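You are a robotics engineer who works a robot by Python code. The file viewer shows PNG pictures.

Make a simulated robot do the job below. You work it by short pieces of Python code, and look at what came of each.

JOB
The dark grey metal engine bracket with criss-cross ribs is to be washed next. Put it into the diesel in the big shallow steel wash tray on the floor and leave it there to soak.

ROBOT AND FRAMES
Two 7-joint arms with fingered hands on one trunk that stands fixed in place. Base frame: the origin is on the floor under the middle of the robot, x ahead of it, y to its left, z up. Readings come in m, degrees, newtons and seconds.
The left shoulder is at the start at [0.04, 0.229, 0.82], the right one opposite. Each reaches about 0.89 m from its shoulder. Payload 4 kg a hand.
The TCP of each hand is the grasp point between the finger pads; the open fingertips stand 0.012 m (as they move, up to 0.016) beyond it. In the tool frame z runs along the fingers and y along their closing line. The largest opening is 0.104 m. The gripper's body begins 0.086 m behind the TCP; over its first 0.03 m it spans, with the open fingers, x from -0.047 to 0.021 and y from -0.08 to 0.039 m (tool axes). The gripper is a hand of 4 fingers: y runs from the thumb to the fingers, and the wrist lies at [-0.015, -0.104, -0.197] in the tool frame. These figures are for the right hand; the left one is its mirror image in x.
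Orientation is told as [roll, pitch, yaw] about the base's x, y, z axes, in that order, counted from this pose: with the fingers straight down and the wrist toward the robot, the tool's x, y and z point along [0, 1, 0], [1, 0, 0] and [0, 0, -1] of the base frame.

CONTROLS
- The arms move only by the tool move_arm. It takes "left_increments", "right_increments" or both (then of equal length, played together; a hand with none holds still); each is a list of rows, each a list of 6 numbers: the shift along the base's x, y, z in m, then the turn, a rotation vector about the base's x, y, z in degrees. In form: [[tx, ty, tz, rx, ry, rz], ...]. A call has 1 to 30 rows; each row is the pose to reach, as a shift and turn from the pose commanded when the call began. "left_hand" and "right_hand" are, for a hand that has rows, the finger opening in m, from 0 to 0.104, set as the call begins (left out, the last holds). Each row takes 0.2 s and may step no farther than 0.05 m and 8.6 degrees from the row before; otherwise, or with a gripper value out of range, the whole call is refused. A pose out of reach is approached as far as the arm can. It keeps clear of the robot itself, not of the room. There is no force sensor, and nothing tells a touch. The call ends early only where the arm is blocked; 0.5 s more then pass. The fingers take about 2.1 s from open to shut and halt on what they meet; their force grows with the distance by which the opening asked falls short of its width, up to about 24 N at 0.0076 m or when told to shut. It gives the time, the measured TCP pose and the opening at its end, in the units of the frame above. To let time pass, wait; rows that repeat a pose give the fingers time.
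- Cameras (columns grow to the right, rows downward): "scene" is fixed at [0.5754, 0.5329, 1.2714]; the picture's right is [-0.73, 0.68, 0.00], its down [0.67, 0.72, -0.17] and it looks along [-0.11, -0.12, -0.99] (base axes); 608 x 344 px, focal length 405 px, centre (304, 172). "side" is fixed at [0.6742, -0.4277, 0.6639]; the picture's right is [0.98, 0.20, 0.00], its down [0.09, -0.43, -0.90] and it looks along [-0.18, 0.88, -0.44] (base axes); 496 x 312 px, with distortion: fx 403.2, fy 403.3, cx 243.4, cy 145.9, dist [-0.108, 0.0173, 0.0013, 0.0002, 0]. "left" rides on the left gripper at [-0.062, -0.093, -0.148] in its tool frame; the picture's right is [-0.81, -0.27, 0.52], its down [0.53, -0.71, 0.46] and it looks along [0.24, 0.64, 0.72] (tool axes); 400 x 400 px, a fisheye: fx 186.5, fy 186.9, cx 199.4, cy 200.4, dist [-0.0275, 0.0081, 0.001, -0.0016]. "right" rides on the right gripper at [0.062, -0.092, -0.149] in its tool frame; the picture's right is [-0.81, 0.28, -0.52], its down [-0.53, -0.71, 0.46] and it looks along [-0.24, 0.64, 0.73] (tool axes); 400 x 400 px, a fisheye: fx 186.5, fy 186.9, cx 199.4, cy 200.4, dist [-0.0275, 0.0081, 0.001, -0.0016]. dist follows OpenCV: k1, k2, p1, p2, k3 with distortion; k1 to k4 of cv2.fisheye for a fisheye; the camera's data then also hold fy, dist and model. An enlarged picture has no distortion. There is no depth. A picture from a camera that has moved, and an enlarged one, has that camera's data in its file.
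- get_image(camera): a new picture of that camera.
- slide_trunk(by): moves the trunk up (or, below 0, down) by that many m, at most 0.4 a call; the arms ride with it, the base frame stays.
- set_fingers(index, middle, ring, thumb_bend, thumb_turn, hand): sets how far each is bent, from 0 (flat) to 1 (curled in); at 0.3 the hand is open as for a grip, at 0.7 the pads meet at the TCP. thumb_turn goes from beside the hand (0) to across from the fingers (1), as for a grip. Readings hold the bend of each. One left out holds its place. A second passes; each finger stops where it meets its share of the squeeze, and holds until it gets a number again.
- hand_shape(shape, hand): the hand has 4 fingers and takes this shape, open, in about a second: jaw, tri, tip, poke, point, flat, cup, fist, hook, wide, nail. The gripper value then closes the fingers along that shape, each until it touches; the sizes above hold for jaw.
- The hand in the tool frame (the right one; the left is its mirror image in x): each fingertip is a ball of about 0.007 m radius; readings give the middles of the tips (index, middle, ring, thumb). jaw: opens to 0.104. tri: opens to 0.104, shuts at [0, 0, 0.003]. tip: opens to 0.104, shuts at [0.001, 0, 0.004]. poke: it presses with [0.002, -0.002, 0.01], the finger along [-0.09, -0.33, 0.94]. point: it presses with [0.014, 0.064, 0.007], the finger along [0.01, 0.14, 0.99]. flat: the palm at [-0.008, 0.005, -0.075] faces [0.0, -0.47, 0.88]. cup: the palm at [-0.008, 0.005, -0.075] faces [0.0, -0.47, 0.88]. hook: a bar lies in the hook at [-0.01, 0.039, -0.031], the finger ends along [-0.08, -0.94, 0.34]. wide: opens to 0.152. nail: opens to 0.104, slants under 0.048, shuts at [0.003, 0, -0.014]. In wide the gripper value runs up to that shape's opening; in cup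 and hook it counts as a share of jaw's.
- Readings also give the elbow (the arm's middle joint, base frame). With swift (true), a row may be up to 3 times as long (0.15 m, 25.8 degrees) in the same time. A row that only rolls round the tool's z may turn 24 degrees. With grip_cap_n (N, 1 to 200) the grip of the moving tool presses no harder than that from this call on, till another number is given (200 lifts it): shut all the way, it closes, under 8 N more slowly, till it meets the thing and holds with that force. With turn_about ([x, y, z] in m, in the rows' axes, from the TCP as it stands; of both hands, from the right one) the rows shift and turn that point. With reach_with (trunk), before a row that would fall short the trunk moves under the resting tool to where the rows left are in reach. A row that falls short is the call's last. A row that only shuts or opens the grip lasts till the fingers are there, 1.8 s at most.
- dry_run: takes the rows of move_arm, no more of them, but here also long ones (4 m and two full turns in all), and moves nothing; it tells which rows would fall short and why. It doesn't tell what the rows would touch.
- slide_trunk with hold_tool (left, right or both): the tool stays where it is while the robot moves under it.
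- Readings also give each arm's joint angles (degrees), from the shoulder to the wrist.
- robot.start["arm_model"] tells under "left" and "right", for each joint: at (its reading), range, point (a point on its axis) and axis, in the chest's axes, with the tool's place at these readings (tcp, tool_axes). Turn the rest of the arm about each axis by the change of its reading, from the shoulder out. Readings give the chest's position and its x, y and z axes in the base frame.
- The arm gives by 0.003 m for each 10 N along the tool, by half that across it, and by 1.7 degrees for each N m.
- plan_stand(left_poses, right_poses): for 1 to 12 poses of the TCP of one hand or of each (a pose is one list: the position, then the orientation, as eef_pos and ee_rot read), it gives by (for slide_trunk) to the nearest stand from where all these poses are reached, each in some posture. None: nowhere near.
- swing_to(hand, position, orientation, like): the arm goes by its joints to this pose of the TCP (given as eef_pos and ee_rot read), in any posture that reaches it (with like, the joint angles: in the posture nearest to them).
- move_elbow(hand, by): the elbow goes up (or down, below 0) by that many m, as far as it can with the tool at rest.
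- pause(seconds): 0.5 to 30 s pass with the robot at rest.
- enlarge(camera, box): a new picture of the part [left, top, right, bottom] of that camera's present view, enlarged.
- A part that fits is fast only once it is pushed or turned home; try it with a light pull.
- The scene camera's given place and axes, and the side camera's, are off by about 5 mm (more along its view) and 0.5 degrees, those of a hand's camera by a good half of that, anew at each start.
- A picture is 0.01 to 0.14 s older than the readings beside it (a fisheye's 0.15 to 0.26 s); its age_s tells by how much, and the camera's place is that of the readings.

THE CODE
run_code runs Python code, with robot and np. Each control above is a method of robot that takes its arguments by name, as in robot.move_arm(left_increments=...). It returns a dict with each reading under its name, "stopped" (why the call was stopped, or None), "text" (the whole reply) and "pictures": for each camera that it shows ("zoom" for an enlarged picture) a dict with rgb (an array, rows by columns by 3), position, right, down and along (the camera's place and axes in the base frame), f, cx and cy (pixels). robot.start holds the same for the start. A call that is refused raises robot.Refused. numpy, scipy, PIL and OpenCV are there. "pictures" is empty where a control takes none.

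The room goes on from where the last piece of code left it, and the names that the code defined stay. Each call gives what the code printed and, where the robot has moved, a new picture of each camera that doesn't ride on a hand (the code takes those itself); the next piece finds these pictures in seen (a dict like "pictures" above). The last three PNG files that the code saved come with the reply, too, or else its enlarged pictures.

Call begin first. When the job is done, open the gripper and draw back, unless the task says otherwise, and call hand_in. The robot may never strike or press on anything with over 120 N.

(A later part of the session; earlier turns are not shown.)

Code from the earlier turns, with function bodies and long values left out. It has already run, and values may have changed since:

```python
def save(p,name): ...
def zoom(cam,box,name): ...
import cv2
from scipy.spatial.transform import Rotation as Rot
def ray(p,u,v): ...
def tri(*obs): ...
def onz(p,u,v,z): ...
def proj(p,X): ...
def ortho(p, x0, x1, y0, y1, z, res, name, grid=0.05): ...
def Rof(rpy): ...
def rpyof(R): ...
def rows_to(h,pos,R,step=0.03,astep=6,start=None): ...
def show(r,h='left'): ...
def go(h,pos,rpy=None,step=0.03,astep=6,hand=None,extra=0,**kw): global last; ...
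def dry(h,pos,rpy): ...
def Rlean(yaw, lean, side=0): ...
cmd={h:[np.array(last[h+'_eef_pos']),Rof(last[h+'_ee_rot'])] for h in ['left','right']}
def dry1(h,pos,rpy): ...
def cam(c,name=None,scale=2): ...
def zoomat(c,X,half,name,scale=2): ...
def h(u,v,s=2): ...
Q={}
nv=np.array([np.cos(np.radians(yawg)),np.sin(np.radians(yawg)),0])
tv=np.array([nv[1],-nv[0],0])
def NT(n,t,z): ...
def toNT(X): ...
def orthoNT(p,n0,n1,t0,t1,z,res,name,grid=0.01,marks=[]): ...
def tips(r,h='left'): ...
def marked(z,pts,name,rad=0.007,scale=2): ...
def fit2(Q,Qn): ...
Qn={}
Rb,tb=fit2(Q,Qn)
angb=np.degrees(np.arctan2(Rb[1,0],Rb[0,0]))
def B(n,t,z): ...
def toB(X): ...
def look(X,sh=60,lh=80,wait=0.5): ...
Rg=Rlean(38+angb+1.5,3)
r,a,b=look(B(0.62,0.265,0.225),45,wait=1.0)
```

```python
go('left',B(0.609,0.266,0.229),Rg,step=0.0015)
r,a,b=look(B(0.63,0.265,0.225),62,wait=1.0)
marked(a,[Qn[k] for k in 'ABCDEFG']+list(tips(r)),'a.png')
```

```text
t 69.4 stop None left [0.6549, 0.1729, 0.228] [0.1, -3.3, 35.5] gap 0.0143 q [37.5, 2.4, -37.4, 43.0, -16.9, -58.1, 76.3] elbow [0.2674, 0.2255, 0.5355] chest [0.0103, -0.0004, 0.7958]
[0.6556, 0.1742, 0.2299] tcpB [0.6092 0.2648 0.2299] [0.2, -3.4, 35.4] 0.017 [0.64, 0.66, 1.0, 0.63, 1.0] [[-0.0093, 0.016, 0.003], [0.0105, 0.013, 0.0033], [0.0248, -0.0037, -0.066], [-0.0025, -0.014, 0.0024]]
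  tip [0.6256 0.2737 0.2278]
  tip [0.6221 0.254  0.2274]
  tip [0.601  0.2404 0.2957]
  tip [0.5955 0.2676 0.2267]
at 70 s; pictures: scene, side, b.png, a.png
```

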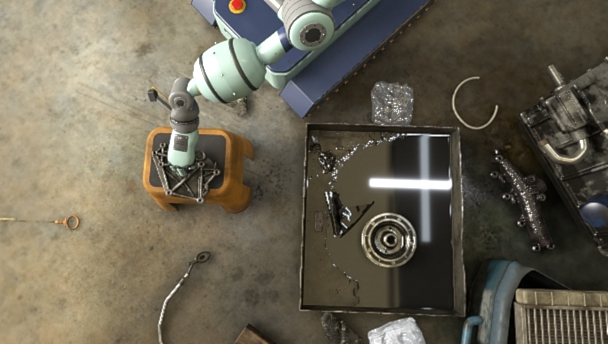

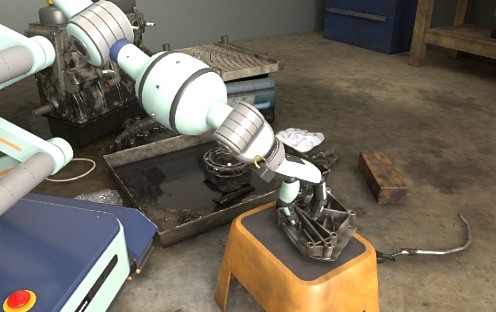

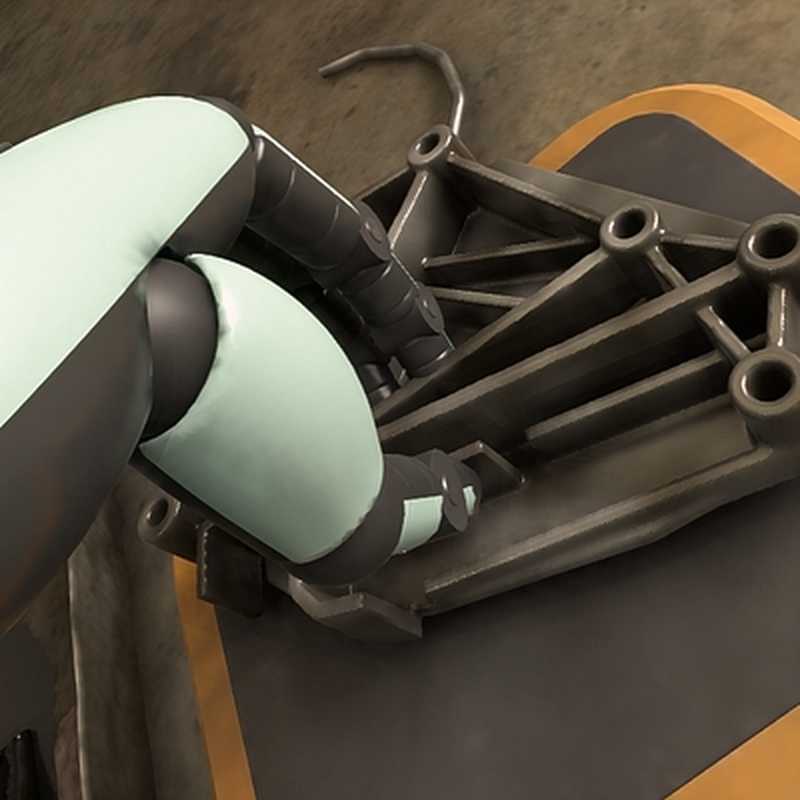

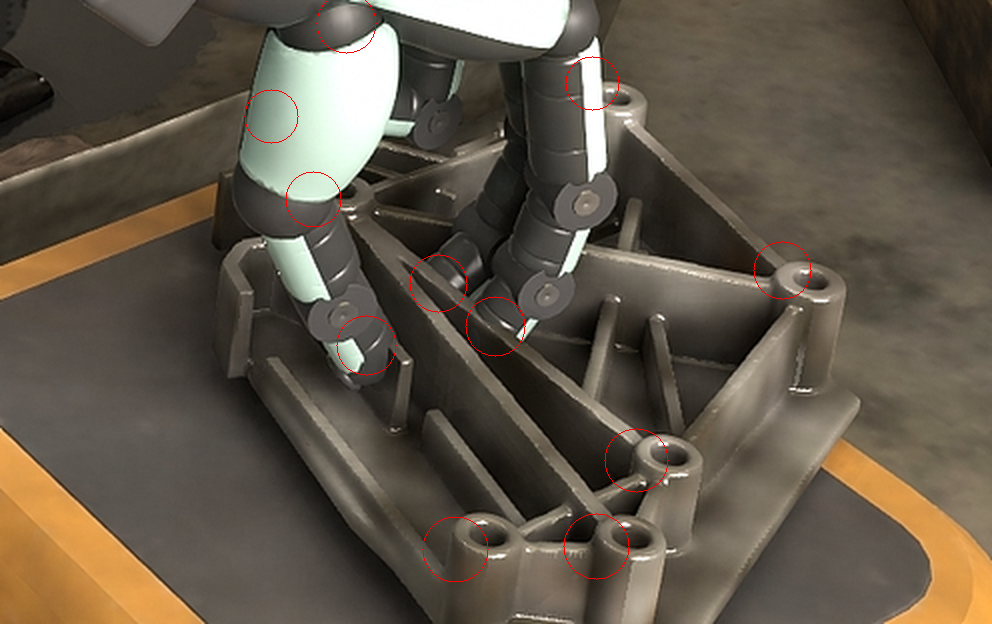

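```python
from scipy.optimize import least_squares
M0={k:toB(Qn[k]) for k in Qn}   # bracket model (n,t,z) as it lay on the stool
Mw={k:Qn[k].copy() for k in Qn}
c0=B(0.633,0.266,0.211)
def pose(obs,x0=np.zeros(6)):
    def f(x):
        R=Rot.from_rotvec(x[3:]).as_matrix()
        return np.concatenate([proj(p,R@(Mw[k]-c0)+c0+x[:3])[0]-np.array(h(*uv)) for p,d in obs for k,uv in d.items()])
    s=least_squares(f,x0);x=s.x;R=Rot.from_rotvec(x[3:]).as_matrix()
    nb=np.r_[Rb@nv[:2],0];tb_=np.r_[Rb@tv[:2],0];rv=np.degrees(x[3:])
    print('centre',c0+x[:3],'rot about n,t,z',np.array([rv@nb,rv@tb_,rv[2]]).round(1),'rms',np.sqrt(np.mean(s.fun**2)).round(2))
    return x
x=pose([(a,dict(A=(487,529),B=(630,533),C=(668,454),F=(809,280))),(b,dict(A=(769,382),B=(777,240),C=(629,225),F=(430,146),E=(157,513)))])
go('left',B(0.609,0.266,0.237),Rg,step=0.0015)
r,a,b=look(B(0.63,0.265,0.225),68,95,wait=1.0)
```

```text
centre [0.6824 0.1818 0.2157] rot about n,t,z [-0.2 -2.9 -2.2] rms 3.73
t 72.1 stop None left [0.6564, 0.1733, 0.2401] [-0.1, -3.2, 35.4] gap 0.0119 q [37.0, 3.2, -36.9, 46.3, -16.2, -60.2, 74.9] elbow [0.2658, 0.2322, 0.5341] chest [0.01, -0.0005, 0.7958]
[0.6563, 0.1729, 0.24] tcpB [0.6091 0.2663 0.24  ] [0.0, -3.3, 35.4] 0.0 [0.7, 0.72, 0.98, 0.74, 1.0] [[-0.0071, 0.0085, 0.0032], [0.0079, 0.0015, 0.0024], [0.0248, -0.0079, -0.0594], [-0.0021, 0.0004, -0.0007]]
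  tip [0.6179 0.2732 0.2373]
  tip [0.6105 0.2584 0.2377]
  tip [0.5972 0.2418 0.2988]
  tip [0.6095 0.2684 0.2407]
at 73 s; pictures: scene, side, a.png, b.png
```

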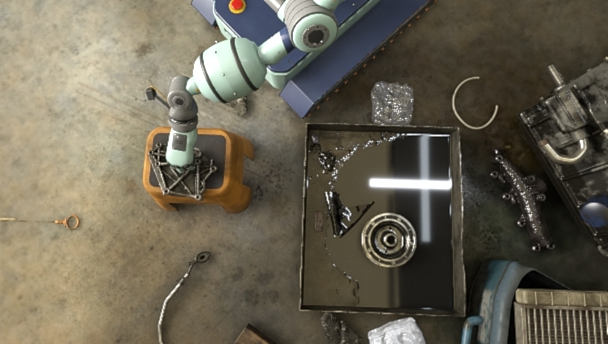

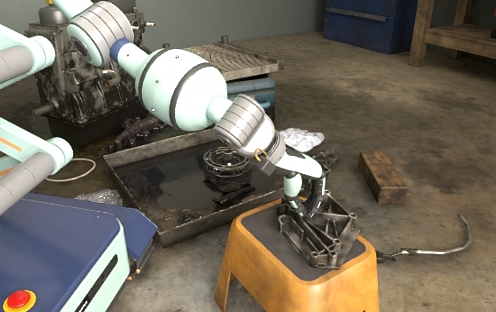

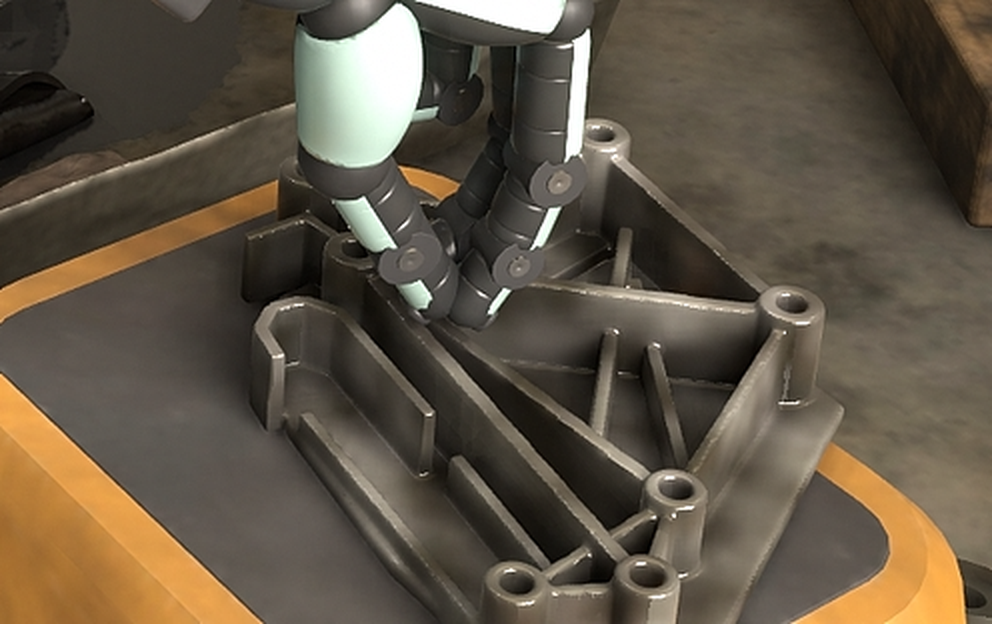

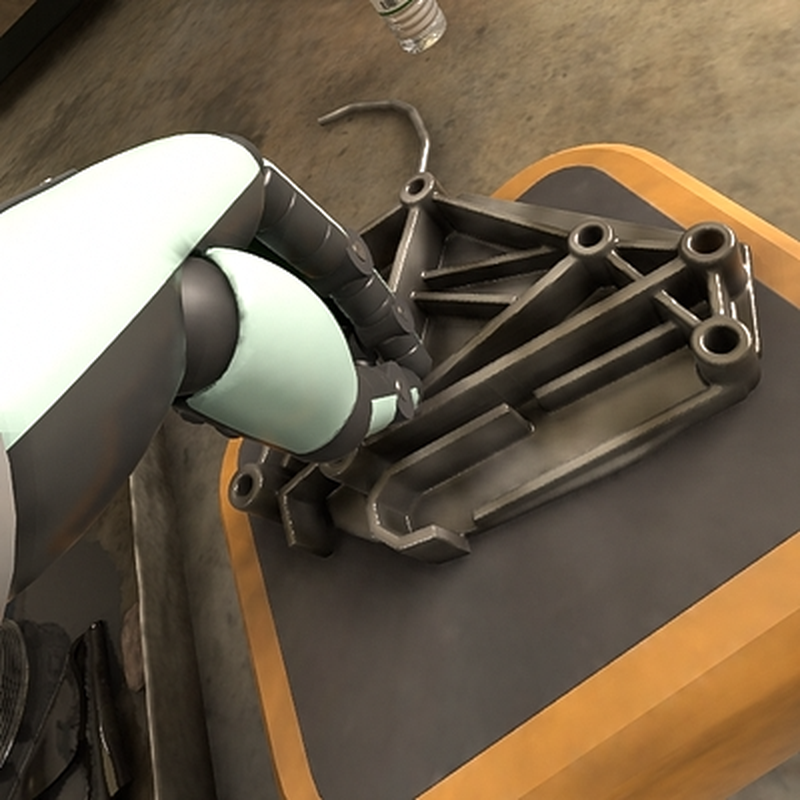

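```python
go('left',B(0.609,0.266,0.31),Rg,step=0.012)
go('left',[0.60,0.26,0.33],[0,0,20],step=0.02,hand=0.02)
robot.pause(seconds=0.5)
L6z=zoomat('left',[0.68,0.18,0.22],70,'b.png')
zs3=zoomat('side',[0.68,0.17,0.22],68,'a.png')
zb3=robot.enlarge(camera='scene',box=[135,122,245,212])['pictures']['zoom']
ortho(zb3,0.53,0.80,0.02,0.32,0.2,0.0003,'o1.png',0.02)
```

```text
t 74.9 stop None left [0.654, 0.1714, 0.3087] [0.0, -3.2, 35.4] gap 0.0 q [36.0, 7.6, -37.0, 64.2, -11.5, -73.9, 69.5] elbow [0.2608, 0.2546, 0.5343] chest [0.0106, 0.0, 0.7957]
t 76.7 stop None left [0.6001, 0.26, 0.3292] [0.2, -0.4, 19.7] gap 0.0178 q [26.1, 27.0, -33.3, 87.2, 7.0, -70.7, 51.3] elbow [0.203, 0.3701, 0.525] chest [0.0097, -0.0003, 0.7967]
at 77 s; pictures: scene, side, b.png, a.png, o1.png
```

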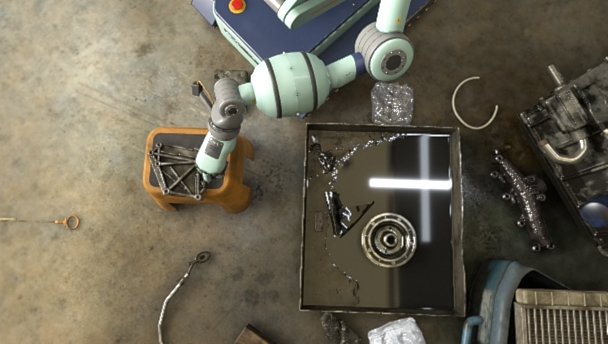

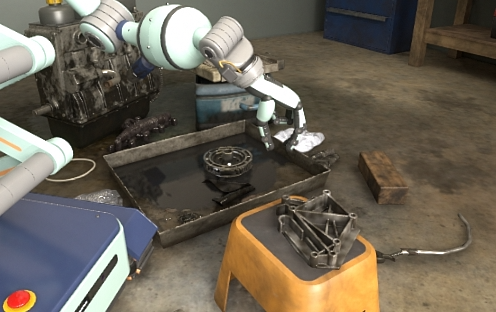

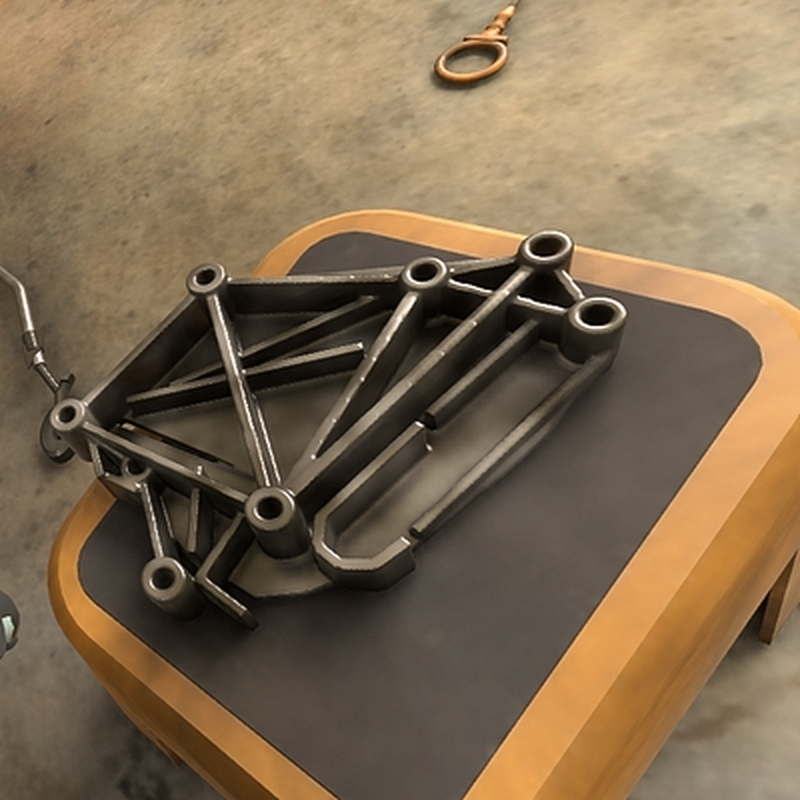

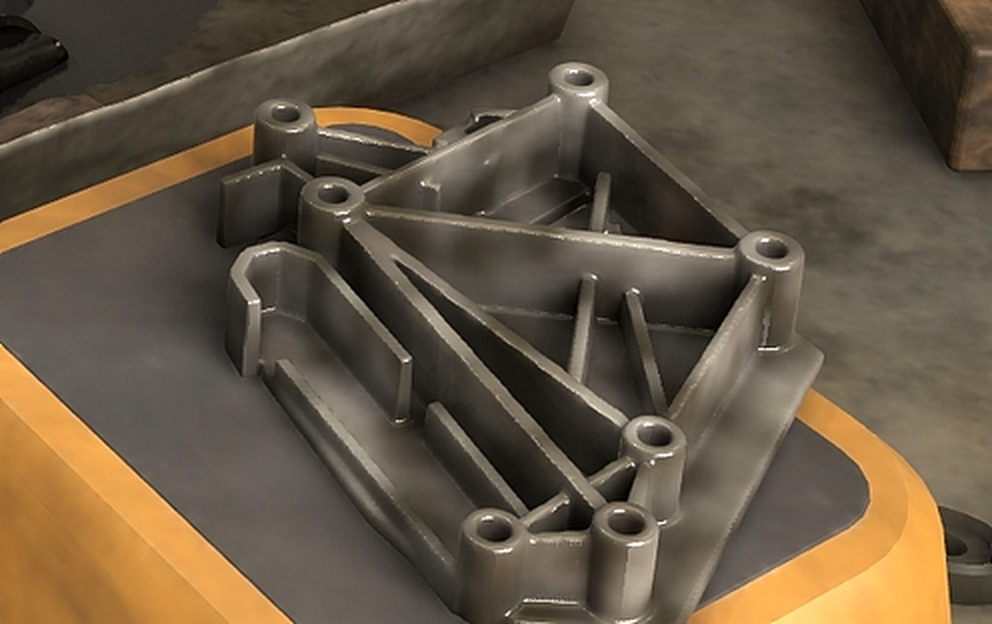

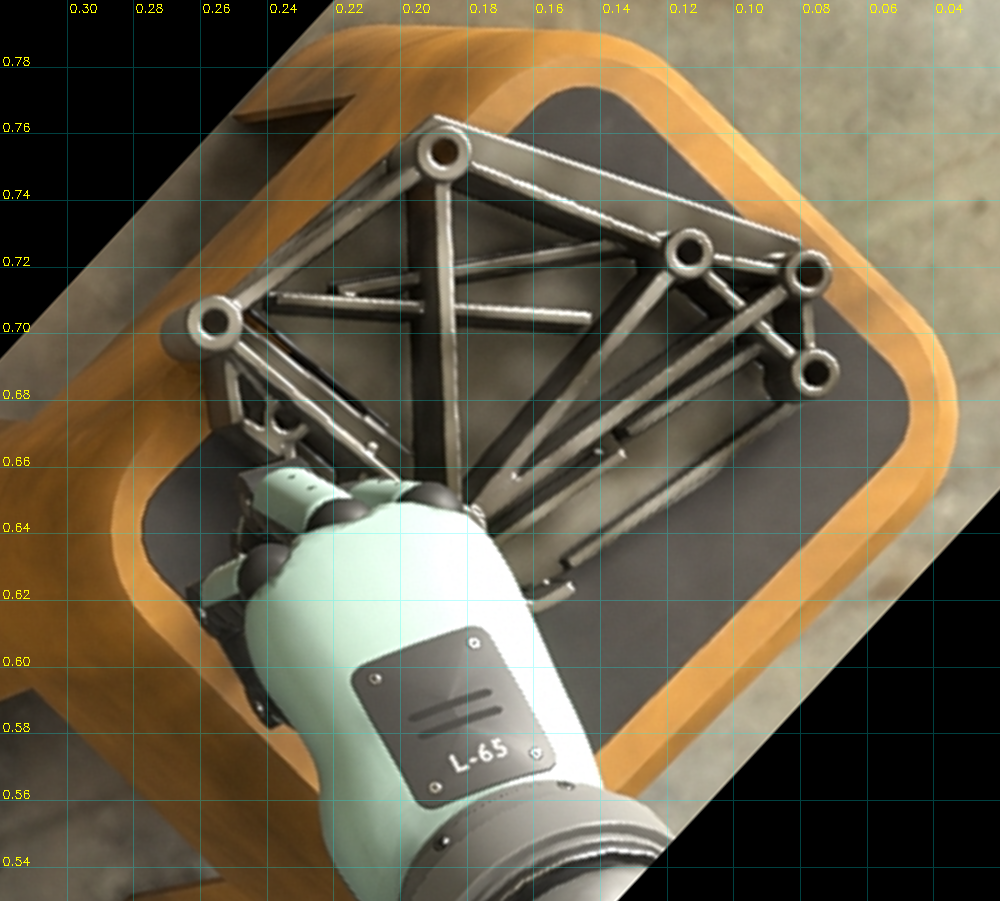

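```python
def locate(obs):
    global Rb,tb,angb,Qn
    def f(x):
        R=np.array([[np.cos(x[0]),-np.sin(x[0])],[np.sin(x[0]),np.cos(x[0])]])
        return np.concatenate([proj(p,np.r_[R@(Q[k][:2]-cq)+cq+x[1:3],Q[k][2]])[0]-np.array(h(*uv)) for p,d in obs for k,uv in d.items()])
    cq=NT(0.633,0.266,0)[:2]
    s=least_squares(f,[np.radians(angb),0,0]);x=s.x
    Rb=np.array([[np.cos(x[0]),-np.sin(x[0])],[np.sin(x[0]),np.cos(x[0])]]);tb=cq+x[1:3]-Rb@cq;angb=np.degrees(x[0])
    Qn={k:np.r_[Rb@Q[k][:2]+tb,Q[k][2]] for k in 'ABCDEFG'}
    print('ang',round(angb,1),'centre',cq+x[1:3],'rms',np.sqrt(np.mean(s.fun**2)).round(2))
oS=(zs3,dict(A=(493,529),B=(624,524),C=(654,434),D=(332,195),E=(284,114),F=(771,248),G=(578,77)))
oL=(L6z,dict(A=(598,315),B=(546,247),C=(424,272),D=(269,508),E=(163,578),F=(206,279),G=(68,413)))
locate([oS]);locate([oL]);locate([oS,oL])
Rg=Rlean(38+angb+1.5,5)
print(dry1('left',B(0.608,0.266,0.218),Rg))
go('left',B(0.608,0.266,0.275),Rg,step=0.015,astep=5,hand=0.036)
go('left',B(0.608,0.266,0.243),Rg,step=0.006)
r,a,b=look(B(0.62,0.265,0.235),55)
marked(b,[Qn[k] for k in 'ABCDEFG']+list(tips(r)),'b.png')
```

```text
ang -1.1 centre [0.6857 0.1704] rms 0.92
ang -1.0 centre [0.6859 0.1737] rms 0.5
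ang -1.0 centre [0.6858 0.1725] rms 1.78
every row is in reach
t 79.5 stop None left [0.6651, 0.1578, 0.2757] [0.1, -5.5, 38.4] gap 0.0339 q [38.4, 1.8, -37.6, 50.0, -18.4, -67.2, 77.2] elbow [0.2719, 0.2208, 0.541] chest [0.0097, -0.0002, 0.7967]
t 81.0 stop None left [0.664, 0.1554, 0.2416] [0.1, -5.5, 38.4] gap 0.0339 q [39.7, -0.7, -38.3, 40.0, -20.4, -60.6, 81.2] elbow [0.2779, 0.2094, 0.5474] chest [0.0098, -0.0003, 0.7967]
[0.664, 0.1556, 0.2418] tcpB [0.6054 0.2663 0.2418] [0.1, -5.5, 38.4] 0.0339 [0.56, 0.56, 0.95, 0.57, 1.0] [[-0.008, 0.0253, 0.0039], [0.0085, 0.025, 0.0036], [0.0246, -0.0067, -0.0548], [0.0001, -0.0256, 0.0026]]
  tip [0.6312 0.2737 0.2403]
  tip [0.6304 0.2572 0.2406]
  tip [0.5929 0.2421 0.2957]
  tip [0.5802 0.2669 0.2368]
at 82 s; pictures: scene, side, a.png, b.png
```

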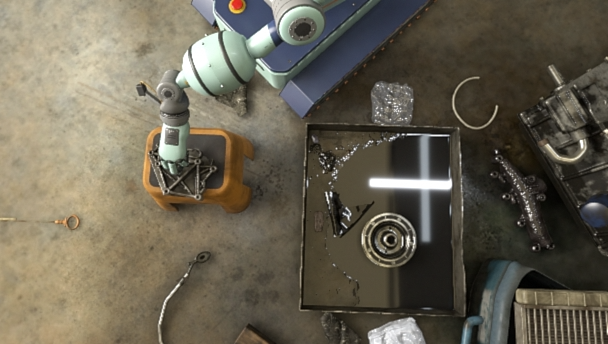

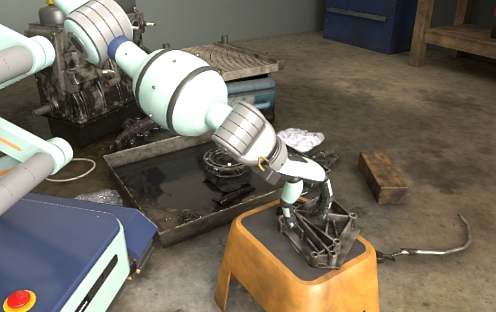

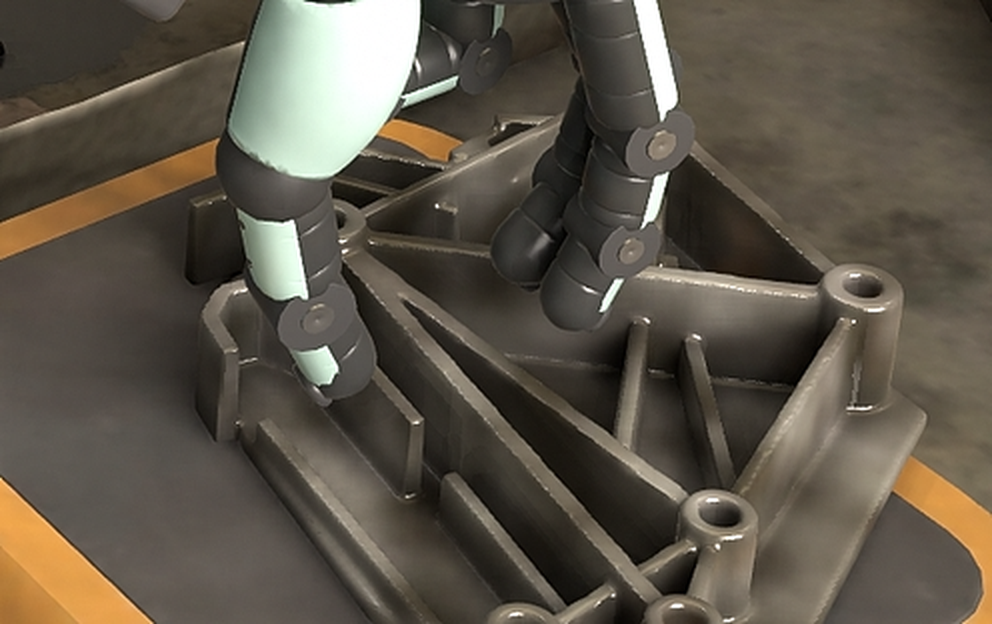

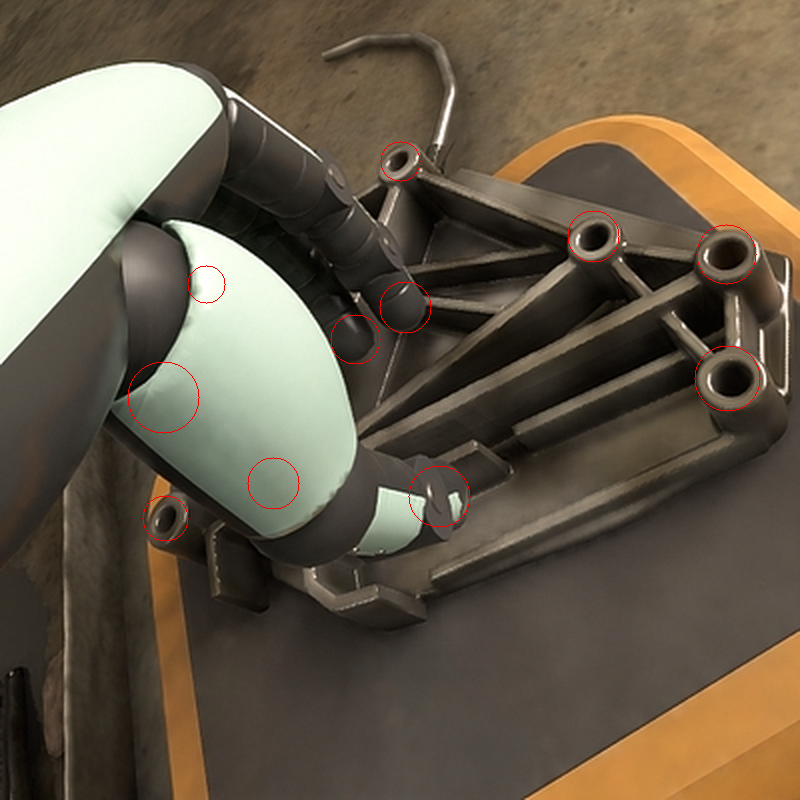

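```python
BOX=[262,176,382,276]
def sidez(): return robot.enlarge(camera='side',box=BOX)['pictures']['zoom']
def gray(p): return cv2.cvtColor(np.ascontiguousarray(p['rgb']),cv2.COLOR_RGB2GRAY).astype(np.float32)
def track(p0,p1,X,w=11,s=22):
    u,v=np.round(proj(p0,X)[0]).astype(int);g0,g1=gray(p0),gray(p1)
    g0=np.pad(g0,60,mode='edge');g1=np.pad(g1,60,mode='edge');u+=60;v+=60
    m=cv2.matchTemplate(g1[v-w-s:v+w+s+1,u-w-s:u+w+s+1],g0[v-w:v+w+1,u-w:u+w+1],cv2.TM_CCOEFF_NORMED)
    j,i=np.unravel_index(m.argmax(),m.shape)
    def sub(a,b,c): return 0.5*(a-c)/(a-2*b+c)
    di=sub(*m[j,i-1:i+2]) if 0<i<m.shape[1]-1 else 0; dj=sub(*m[j-1:j+2,i]) if 0<j<m.shape[0]-1 else 0
    return np.array([i+di-s,j+dj-s]),m.max()
def flatshift(p0,p1,ks='ABCF'):
    out=[]
    for k in ks:
        d,c=track(p0,p1,Qn[k]);uv=proj(p0,Qn[k])[0]+d
        out.append(k+str(((toB(onz(p1,*uv,Qn[k][2]))-toB(Qn[k]))[:2]*1000).round(1)))
    return ' '.join(out)
def state(r,p0=None):
    T_=[toB(X) for X in tips(r)]
    print('t',r['t'],'gap',r['left_finger_gap'],'tcp',toB(np.array(r['left_eef_pos'])),'I',T_[0],'M',T_[1],'T',T_[3], '' if p0 is None else flatshift(p0,sidez()))
p0=sidez()
go('left',B(0.6095,0.266,0.226),Rg,step=0.003)
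r=go('left',B(0.6095,0.266,0.225),Rg,hand=0.032,extra=3);state(r,p0)
r=go('left',B(0.6095,0.266,0.220),Rg,step=0.0015);state(r,p0)
r=go('left',B(0.6095,0.266,0.220),Rg,hand=0.0,extra=4,grip_cap_n=4);state(r,p0)
for i in range(3):
    r=robot.pause(seconds=1.0);state(r,p0)
r,a,b=look(B(0.62,0.265,0.225),45)
```

```text
t 83.2 stop None left [0.665, 0.1593, 0.227] [0.2, -5.0, 38.5] gap 0.0339 q [44.1, 0.1, -50.8, 32.7, -11.2, -57.4, 87.6] elbow [0.2922, 0.207, 0.5584] chest [0.0098, -0.0004, 0.7963]
t 84.0 stop None left [0.6653, 0.1576, 0.2269] [0.2, -5.0, 38.4] gap 0.0314 q [44.6, -0.7, -50.8, 30.6, -11.4, -56.3, 87.9] elbow [0.2938, 0.2003, 0.563] chest [0.0098, -0.0003, 0.7963]
t 84.0 gap 0.0314 tcp [0.6077 0.2655 0.2269] I [0.6306 0.2735 0.2251] M [0.6309 0.2561 0.2252] T [0.5847 0.266  0.2223] A[-0. -0.] B[ 0. -0.] C[ 0. -0.] F[-0. -0.]
t 85.1 stop None left [0.6659, 0.1587, 0.2194] [0.2, -5.1, 38.4] gap 0.0312 q [46.9, -0.8, -59.5, 26.9, -5.0, -54.4, 91.4] elbow [0.302, 0.199, 0.573] chest [0.0098, -0.0003, 0.7967]
t 85.1 gap 0.0312 tcp [0.6088 0.265  0.2194] I [0.6317 0.273  0.2177] M [0.6311 0.2559 0.2169] T [0.5858 0.2655 0.2147] A[ 0.4 -0.5] B[ 0.5 -0.5] C[ 0.5 -0.6] F[ 0.4 -0.7]
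t 86.8 stop None left [0.6658, 0.1585, 0.2189] [0.2, -5.1, 38.5] gap 0.0222 q [46.9, -0.9, -59.5, 26.8, -4.9, -54.4, 91.4] elbow [0.302, 0.199, 0.573] chest [0.0099, -0.0003, 0.7967]
t 86.8 gap 0.0222 tcp [0.6086 0.2651 0.2189] I [0.6251 0.2735 0.2169] M [0.6227 0.2561 0.2165] T [0.5899 0.2659 0.2151] A[ 0.4 -0.5] B[ 0.5 -0.5] C[ 0.5 -0.5] F[ 0.4 -0.7]
t 87.8 gap 0.0216 tcp [0.6087 0.2652 0.2189] I [0.6252 0.2736 0.2169] M [0.6228 0.2562 0.2165] T [0.59   0.266  0.2151] A[ 0.4 -0.5] B[ 0.5 -0.5] C[ 0.5 -0.5] F[ 0.4 -0.7]
t 88.8 gap 0.0216 tcp [0.6086 0.2651 0.2189] I [0.6251 0.2735 0.2169] M [0.6227 0.2561 0.2165] T [0.5899 0.2659 0.2151] A[ 0.4 -0.5] B[ 0.5 -0.5] C[ 0.5 -0.5] F[ 0.4 -0.7]
t 89.8 gap 0.0209 tcp [0.6086 0.2651 0.219 ] I [0.6251 0.2735 0.217 ] M [0.6227 0.2561 0.2166] T [0.5899 0.2659 0.2152] A[ 0.4 -0.5] B[ 0.5 -0.5] C[ 0.5 -0.5] F[ 0.4 -0.7]
[0.6658, 0.1585, 0.219] tcpB [0.6086 0.2651 0.219 ] [0.2, -5.2, 38.5] 0.0203 [0.63, 0.65, 1.0, 0.6, 1.0] [[-0.0089, 0.016, 0.0034], [0.0086, 0.0141, 0.0037], [0.0255, -0.0052, -0.0624], [-0.0003, -0.019, 0.0021]]
  tip [0.6251 0.2735 0.217 ]
  tip [0.6227 0.2561 0.2166]
  tip [0.5971 0.2401 0.2808]
  tip [0.5899 0.2659 0.2152]
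at 90 s; pictures: scene, side, a.png, b.png
```

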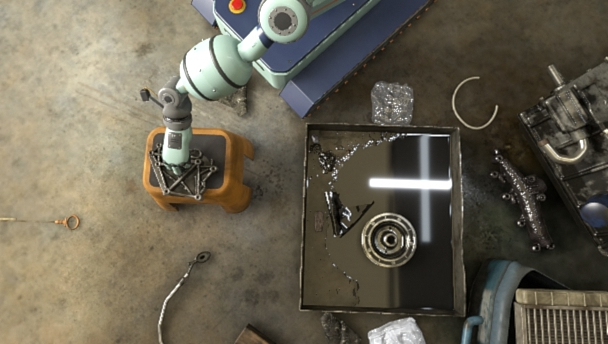

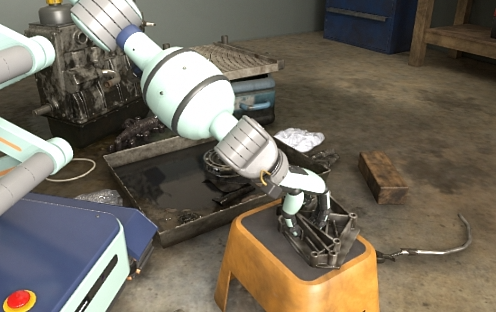

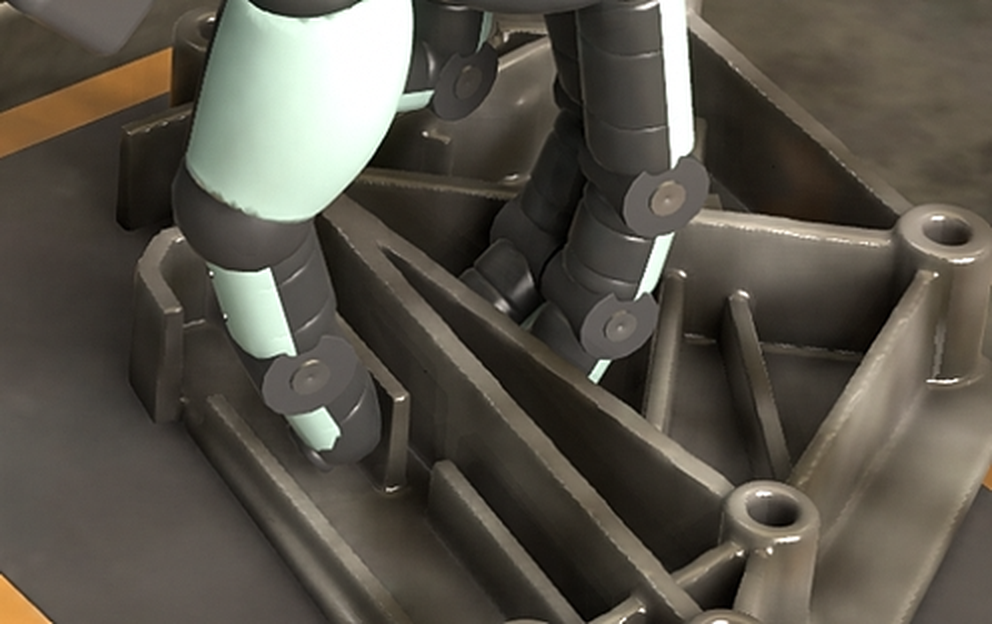

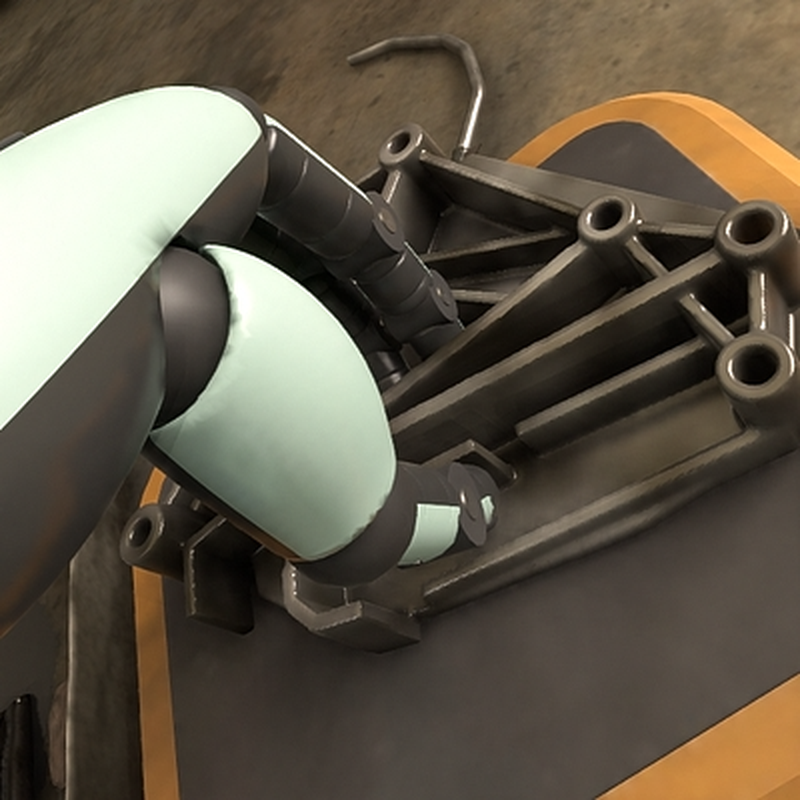

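```python
p0=sidez()
r=go('left',B(0.6095-0.012,0.266,0.220),Rg,step=0.003,grip_cap_n=8);state(r,p0)
r=go('left',B(0.6095-0.035,0.266-0.008,0.220),Rg,step=0.003);state(r)
r,a,b=look(B(0.60,0.265,0.225),68,95)
```

```text
t 91.4 stop None left [0.6563, 0.1496, 0.2215] [0.2, -5.2, 38.5] gap 0.0187 q [46.4, 2.3, -66.4, 34.2, -0.3, -58.9, 94.5] elbow [0.2978, 0.2169, 0.5665] chest [0.0096, -0.0004, 0.7966]
t 91.4 gap 0.0187 tcp [0.5957 0.2665 0.2215] I [0.6107 0.2759 0.2188] M [0.6089 0.2572 0.2187] T [0.5808 0.2671 0.2178] A[-12.3   5. ] B[-12.6   5.5] C[-12.3   6. ] F[-11.7   7.4]
t 93.7 stop None left [0.631, 0.1428, 0.2237] [0.3, -5.4, 38.2] gap 0.0168 q [43.8, 6.6, -68.8, 46.0, -0.1, -65.7, 96.7] elbow [0.289, 0.2389, 0.5556] chest [0.0107, 0.0008, 0.7951]
t 93.7 gap 0.0168 tcp [0.5713 0.2567 0.2237] I [0.5872 0.265  0.2205] M [0.5823 0.2484 0.2226] T [0.5576 0.2566 0.2206] 
[0.6311, 0.1427, 0.2236] tcpB [0.5714 0.2569 0.2236] [0.4, -5.3, 38.3] 0.0168 [0.64, 0.68, 1.0, 0.62, 1.0] [[-0.0086, 0.0142, 0.0038], [0.0081, 0.011, 0.0022], [0.0246, -0.0042, -0.0644], [0.0004, -0.014, 0.0018]]
  tip [0.5861 0.2651 0.2211]
  tip [0.5823 0.2485 0.2225]
  tip [0.5607 0.233  0.2875]
  tip [0.5576 0.2568 0.2205]
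at 94 s; pictures: scene, side, a.png, b.png
```

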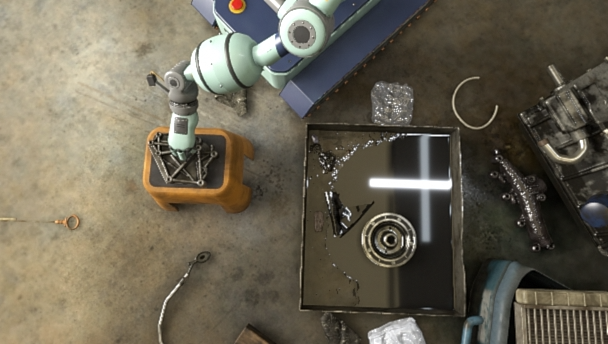

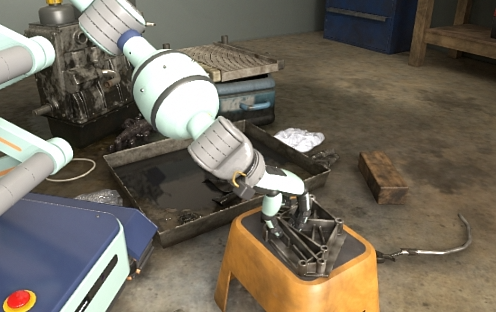

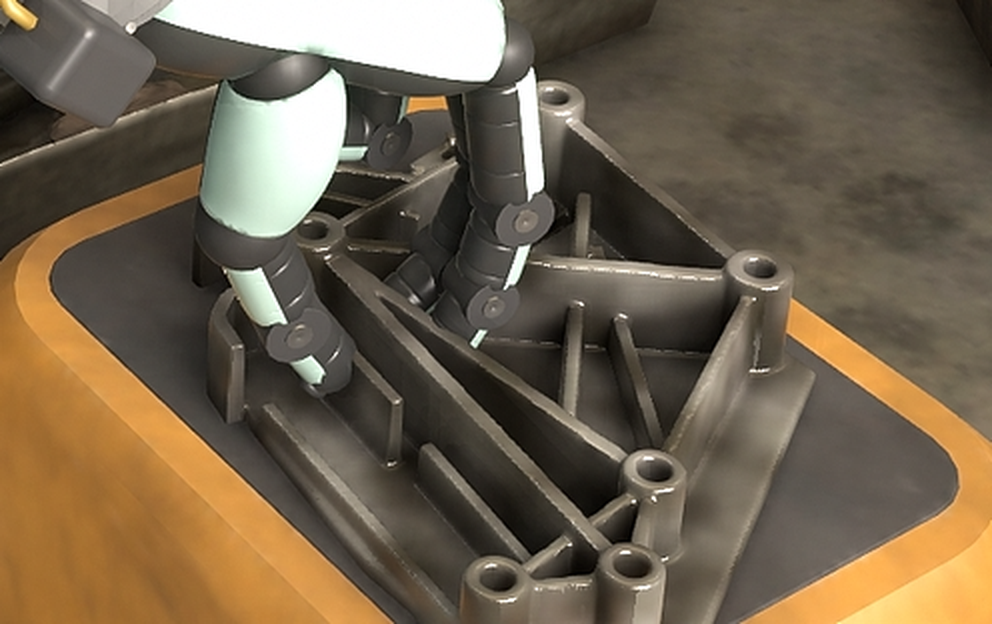

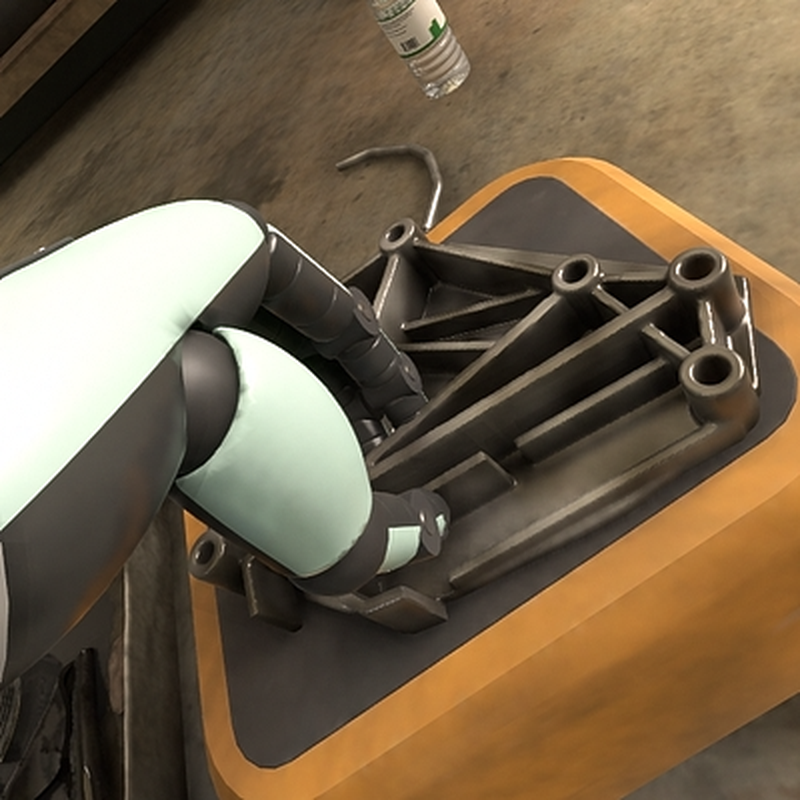

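```python
pos=cmd['left'][0].copy()
r=go('left',pos+[0,0,0.003],Rg,hand=0.025,extra=3);state(r)
r=go('left',pos+[0,0,0.03],Rg,step=0.005);state(r)
go('left',[0.60,0.19,0.32],[0,0,30],step=0.015)
robot.pause(seconds=0.5)
L7z=zoomat('left',[0.655,0.15,0.22],78,'b.png')
zs4=zoomat('side',[0.655,0.14,0.22],70,'a.png')
```

```text
t 95.3 stop None left [0.6322, 0.1425, 0.2237] [0.2, -5.1, 38.3] gap 0.0244 q [43.8, 6.9, -68.7, 46.8, 0.2, -66.1, 96.7] elbow [0.2886, 0.2426, 0.5544] chest [0.011, 0.0008, 0.7951]
t 95.3 gap 0.0244 tcp [0.5721 0.2577 0.2237] I [0.5913 0.2651 0.2226] M [0.5876 0.2488 0.2224] T [0.5548 0.258  0.2205] 
t 97.0 stop None left [0.6337, 0.1428, 0.2499] [0.2, -5.1, 38.4] gap 0.0247 q [44.1, 9.8, -67.4, 54.1, 1.2, -70.9, 94.8] elbow [0.2863, 0.2605, 0.5588] chest [0.0111, 0.0009, 0.7951]
t 97.0 gap 0.0247 tcp [0.5735 0.2584 0.2499] I [0.5944 0.2658 0.2477] M [0.5944 0.2491 0.2485] T [0.553  0.259  0.2442] 
t 98.8 stop None left [0.5993, 0.1893, 0.3185] [-0.3, -0.2, 30.2] gap 0.0247 q [42.8, 27.6, -64.2, 82.9, 12.0, -77.9, 83.8] elbow [0.266, 0.3643, 0.5694] chest [0.011, 0.0009, 0.7953]
at 99 s; pictures: scene, side, b.png, a.png
```

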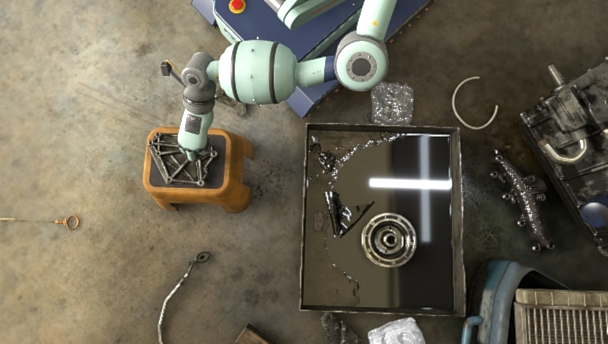

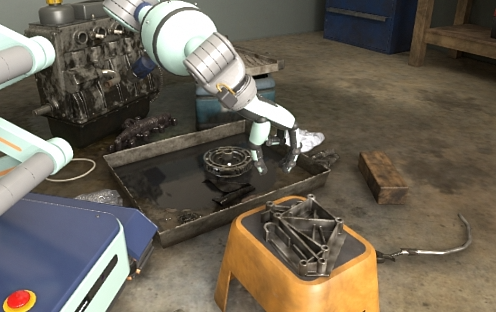

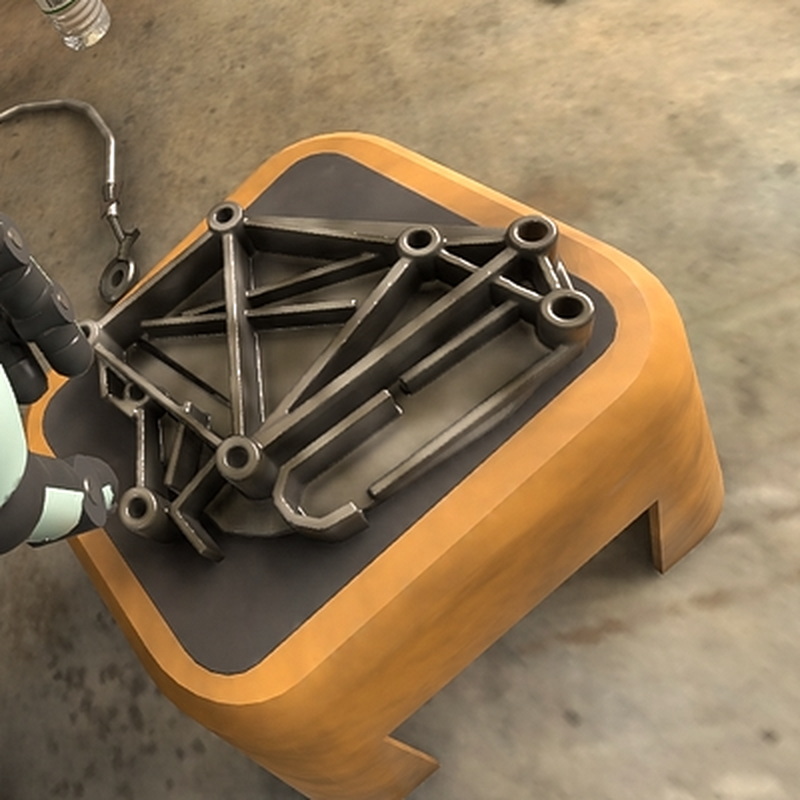

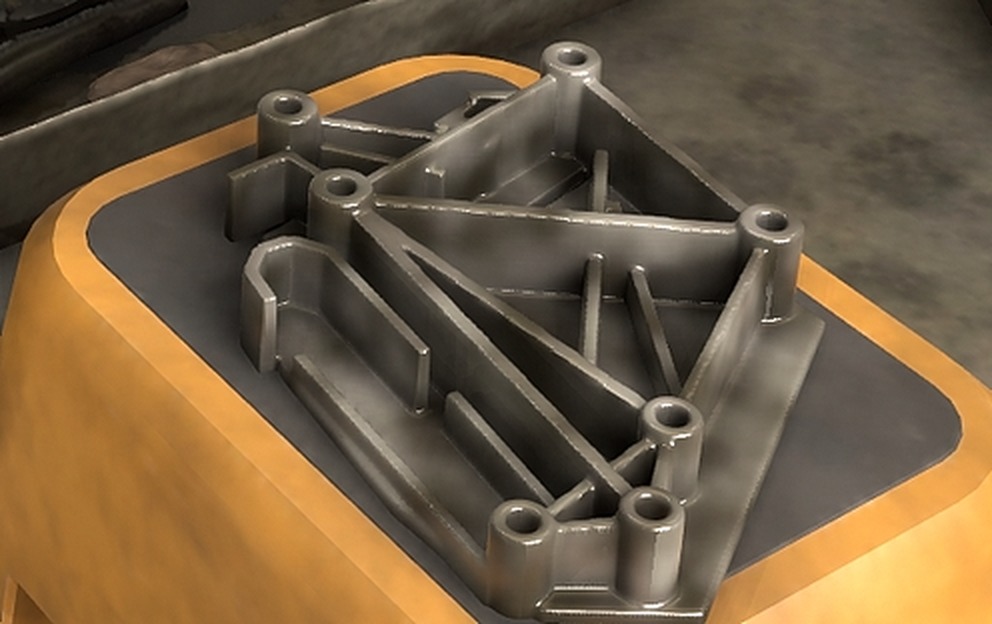

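```python
oS=(zs4,dict(A=(522,518),B=(652,507),C=(671,414),D=(341,186),E=(287,106),F=(770,221),G=(572,58)))
oL=(L7z,dict(A=(566,309),B=(533,231),C=(419,239),D=(238,457),E=(138,507),F=(225,216)))
locate([oS]);locate([oL]);locate([oS,oL])
for lean in [0,5,10,15]:
    print(lean,B(0.70,0.256,0.2175),dry1('left',B(0.70,0.256,0.2175),Rlean(38+angb,lean)))
```

```text
ang 3.2 centre [0.6633 0.1478] rms 0.75
ang 3.4 centre [0.6632 0.1493] rms 0.63
ang 3.3 centre [0.6633 0.1486] rms 1.03
0 [0.707  0.2004 0.2175] left hand would fall short: row 1 (row 1: the arm is stretched; short by 0.034 m and 2.0 degrees; no clear posture reaches the last pose from here; with reach_with the robot looks for a place from which the rows are in reach)
5 [0.707  0.2004 0.2175] left hand would fall short: row 1 (row 1: the arm is stretched; short by 0.031 m and 2.0 degrees; no clear posture reaches the last pose from here; with reach_with the robot looks for a place from which the rows are in reach)
10 [0.707  0.2004 0.2175] left hand would fall short: row 1 (row 1: the arm is stretched; short by 0.029 m and 3.0 degrees; no clear posture reaches the last pose from here; with reach_with the robot looks for a place from which the rows are in reach)
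15 [0.707  0.2004 0.2175] left hand would fall short: row 1 (row 1: the arm is stretched; short by 0.029 m and 3.0 degrees; no clear posture reaches the last pose from here; with reach_with the robot looks for a place from which the rows are in reach)
at 99 s; pictures: scene, side
```

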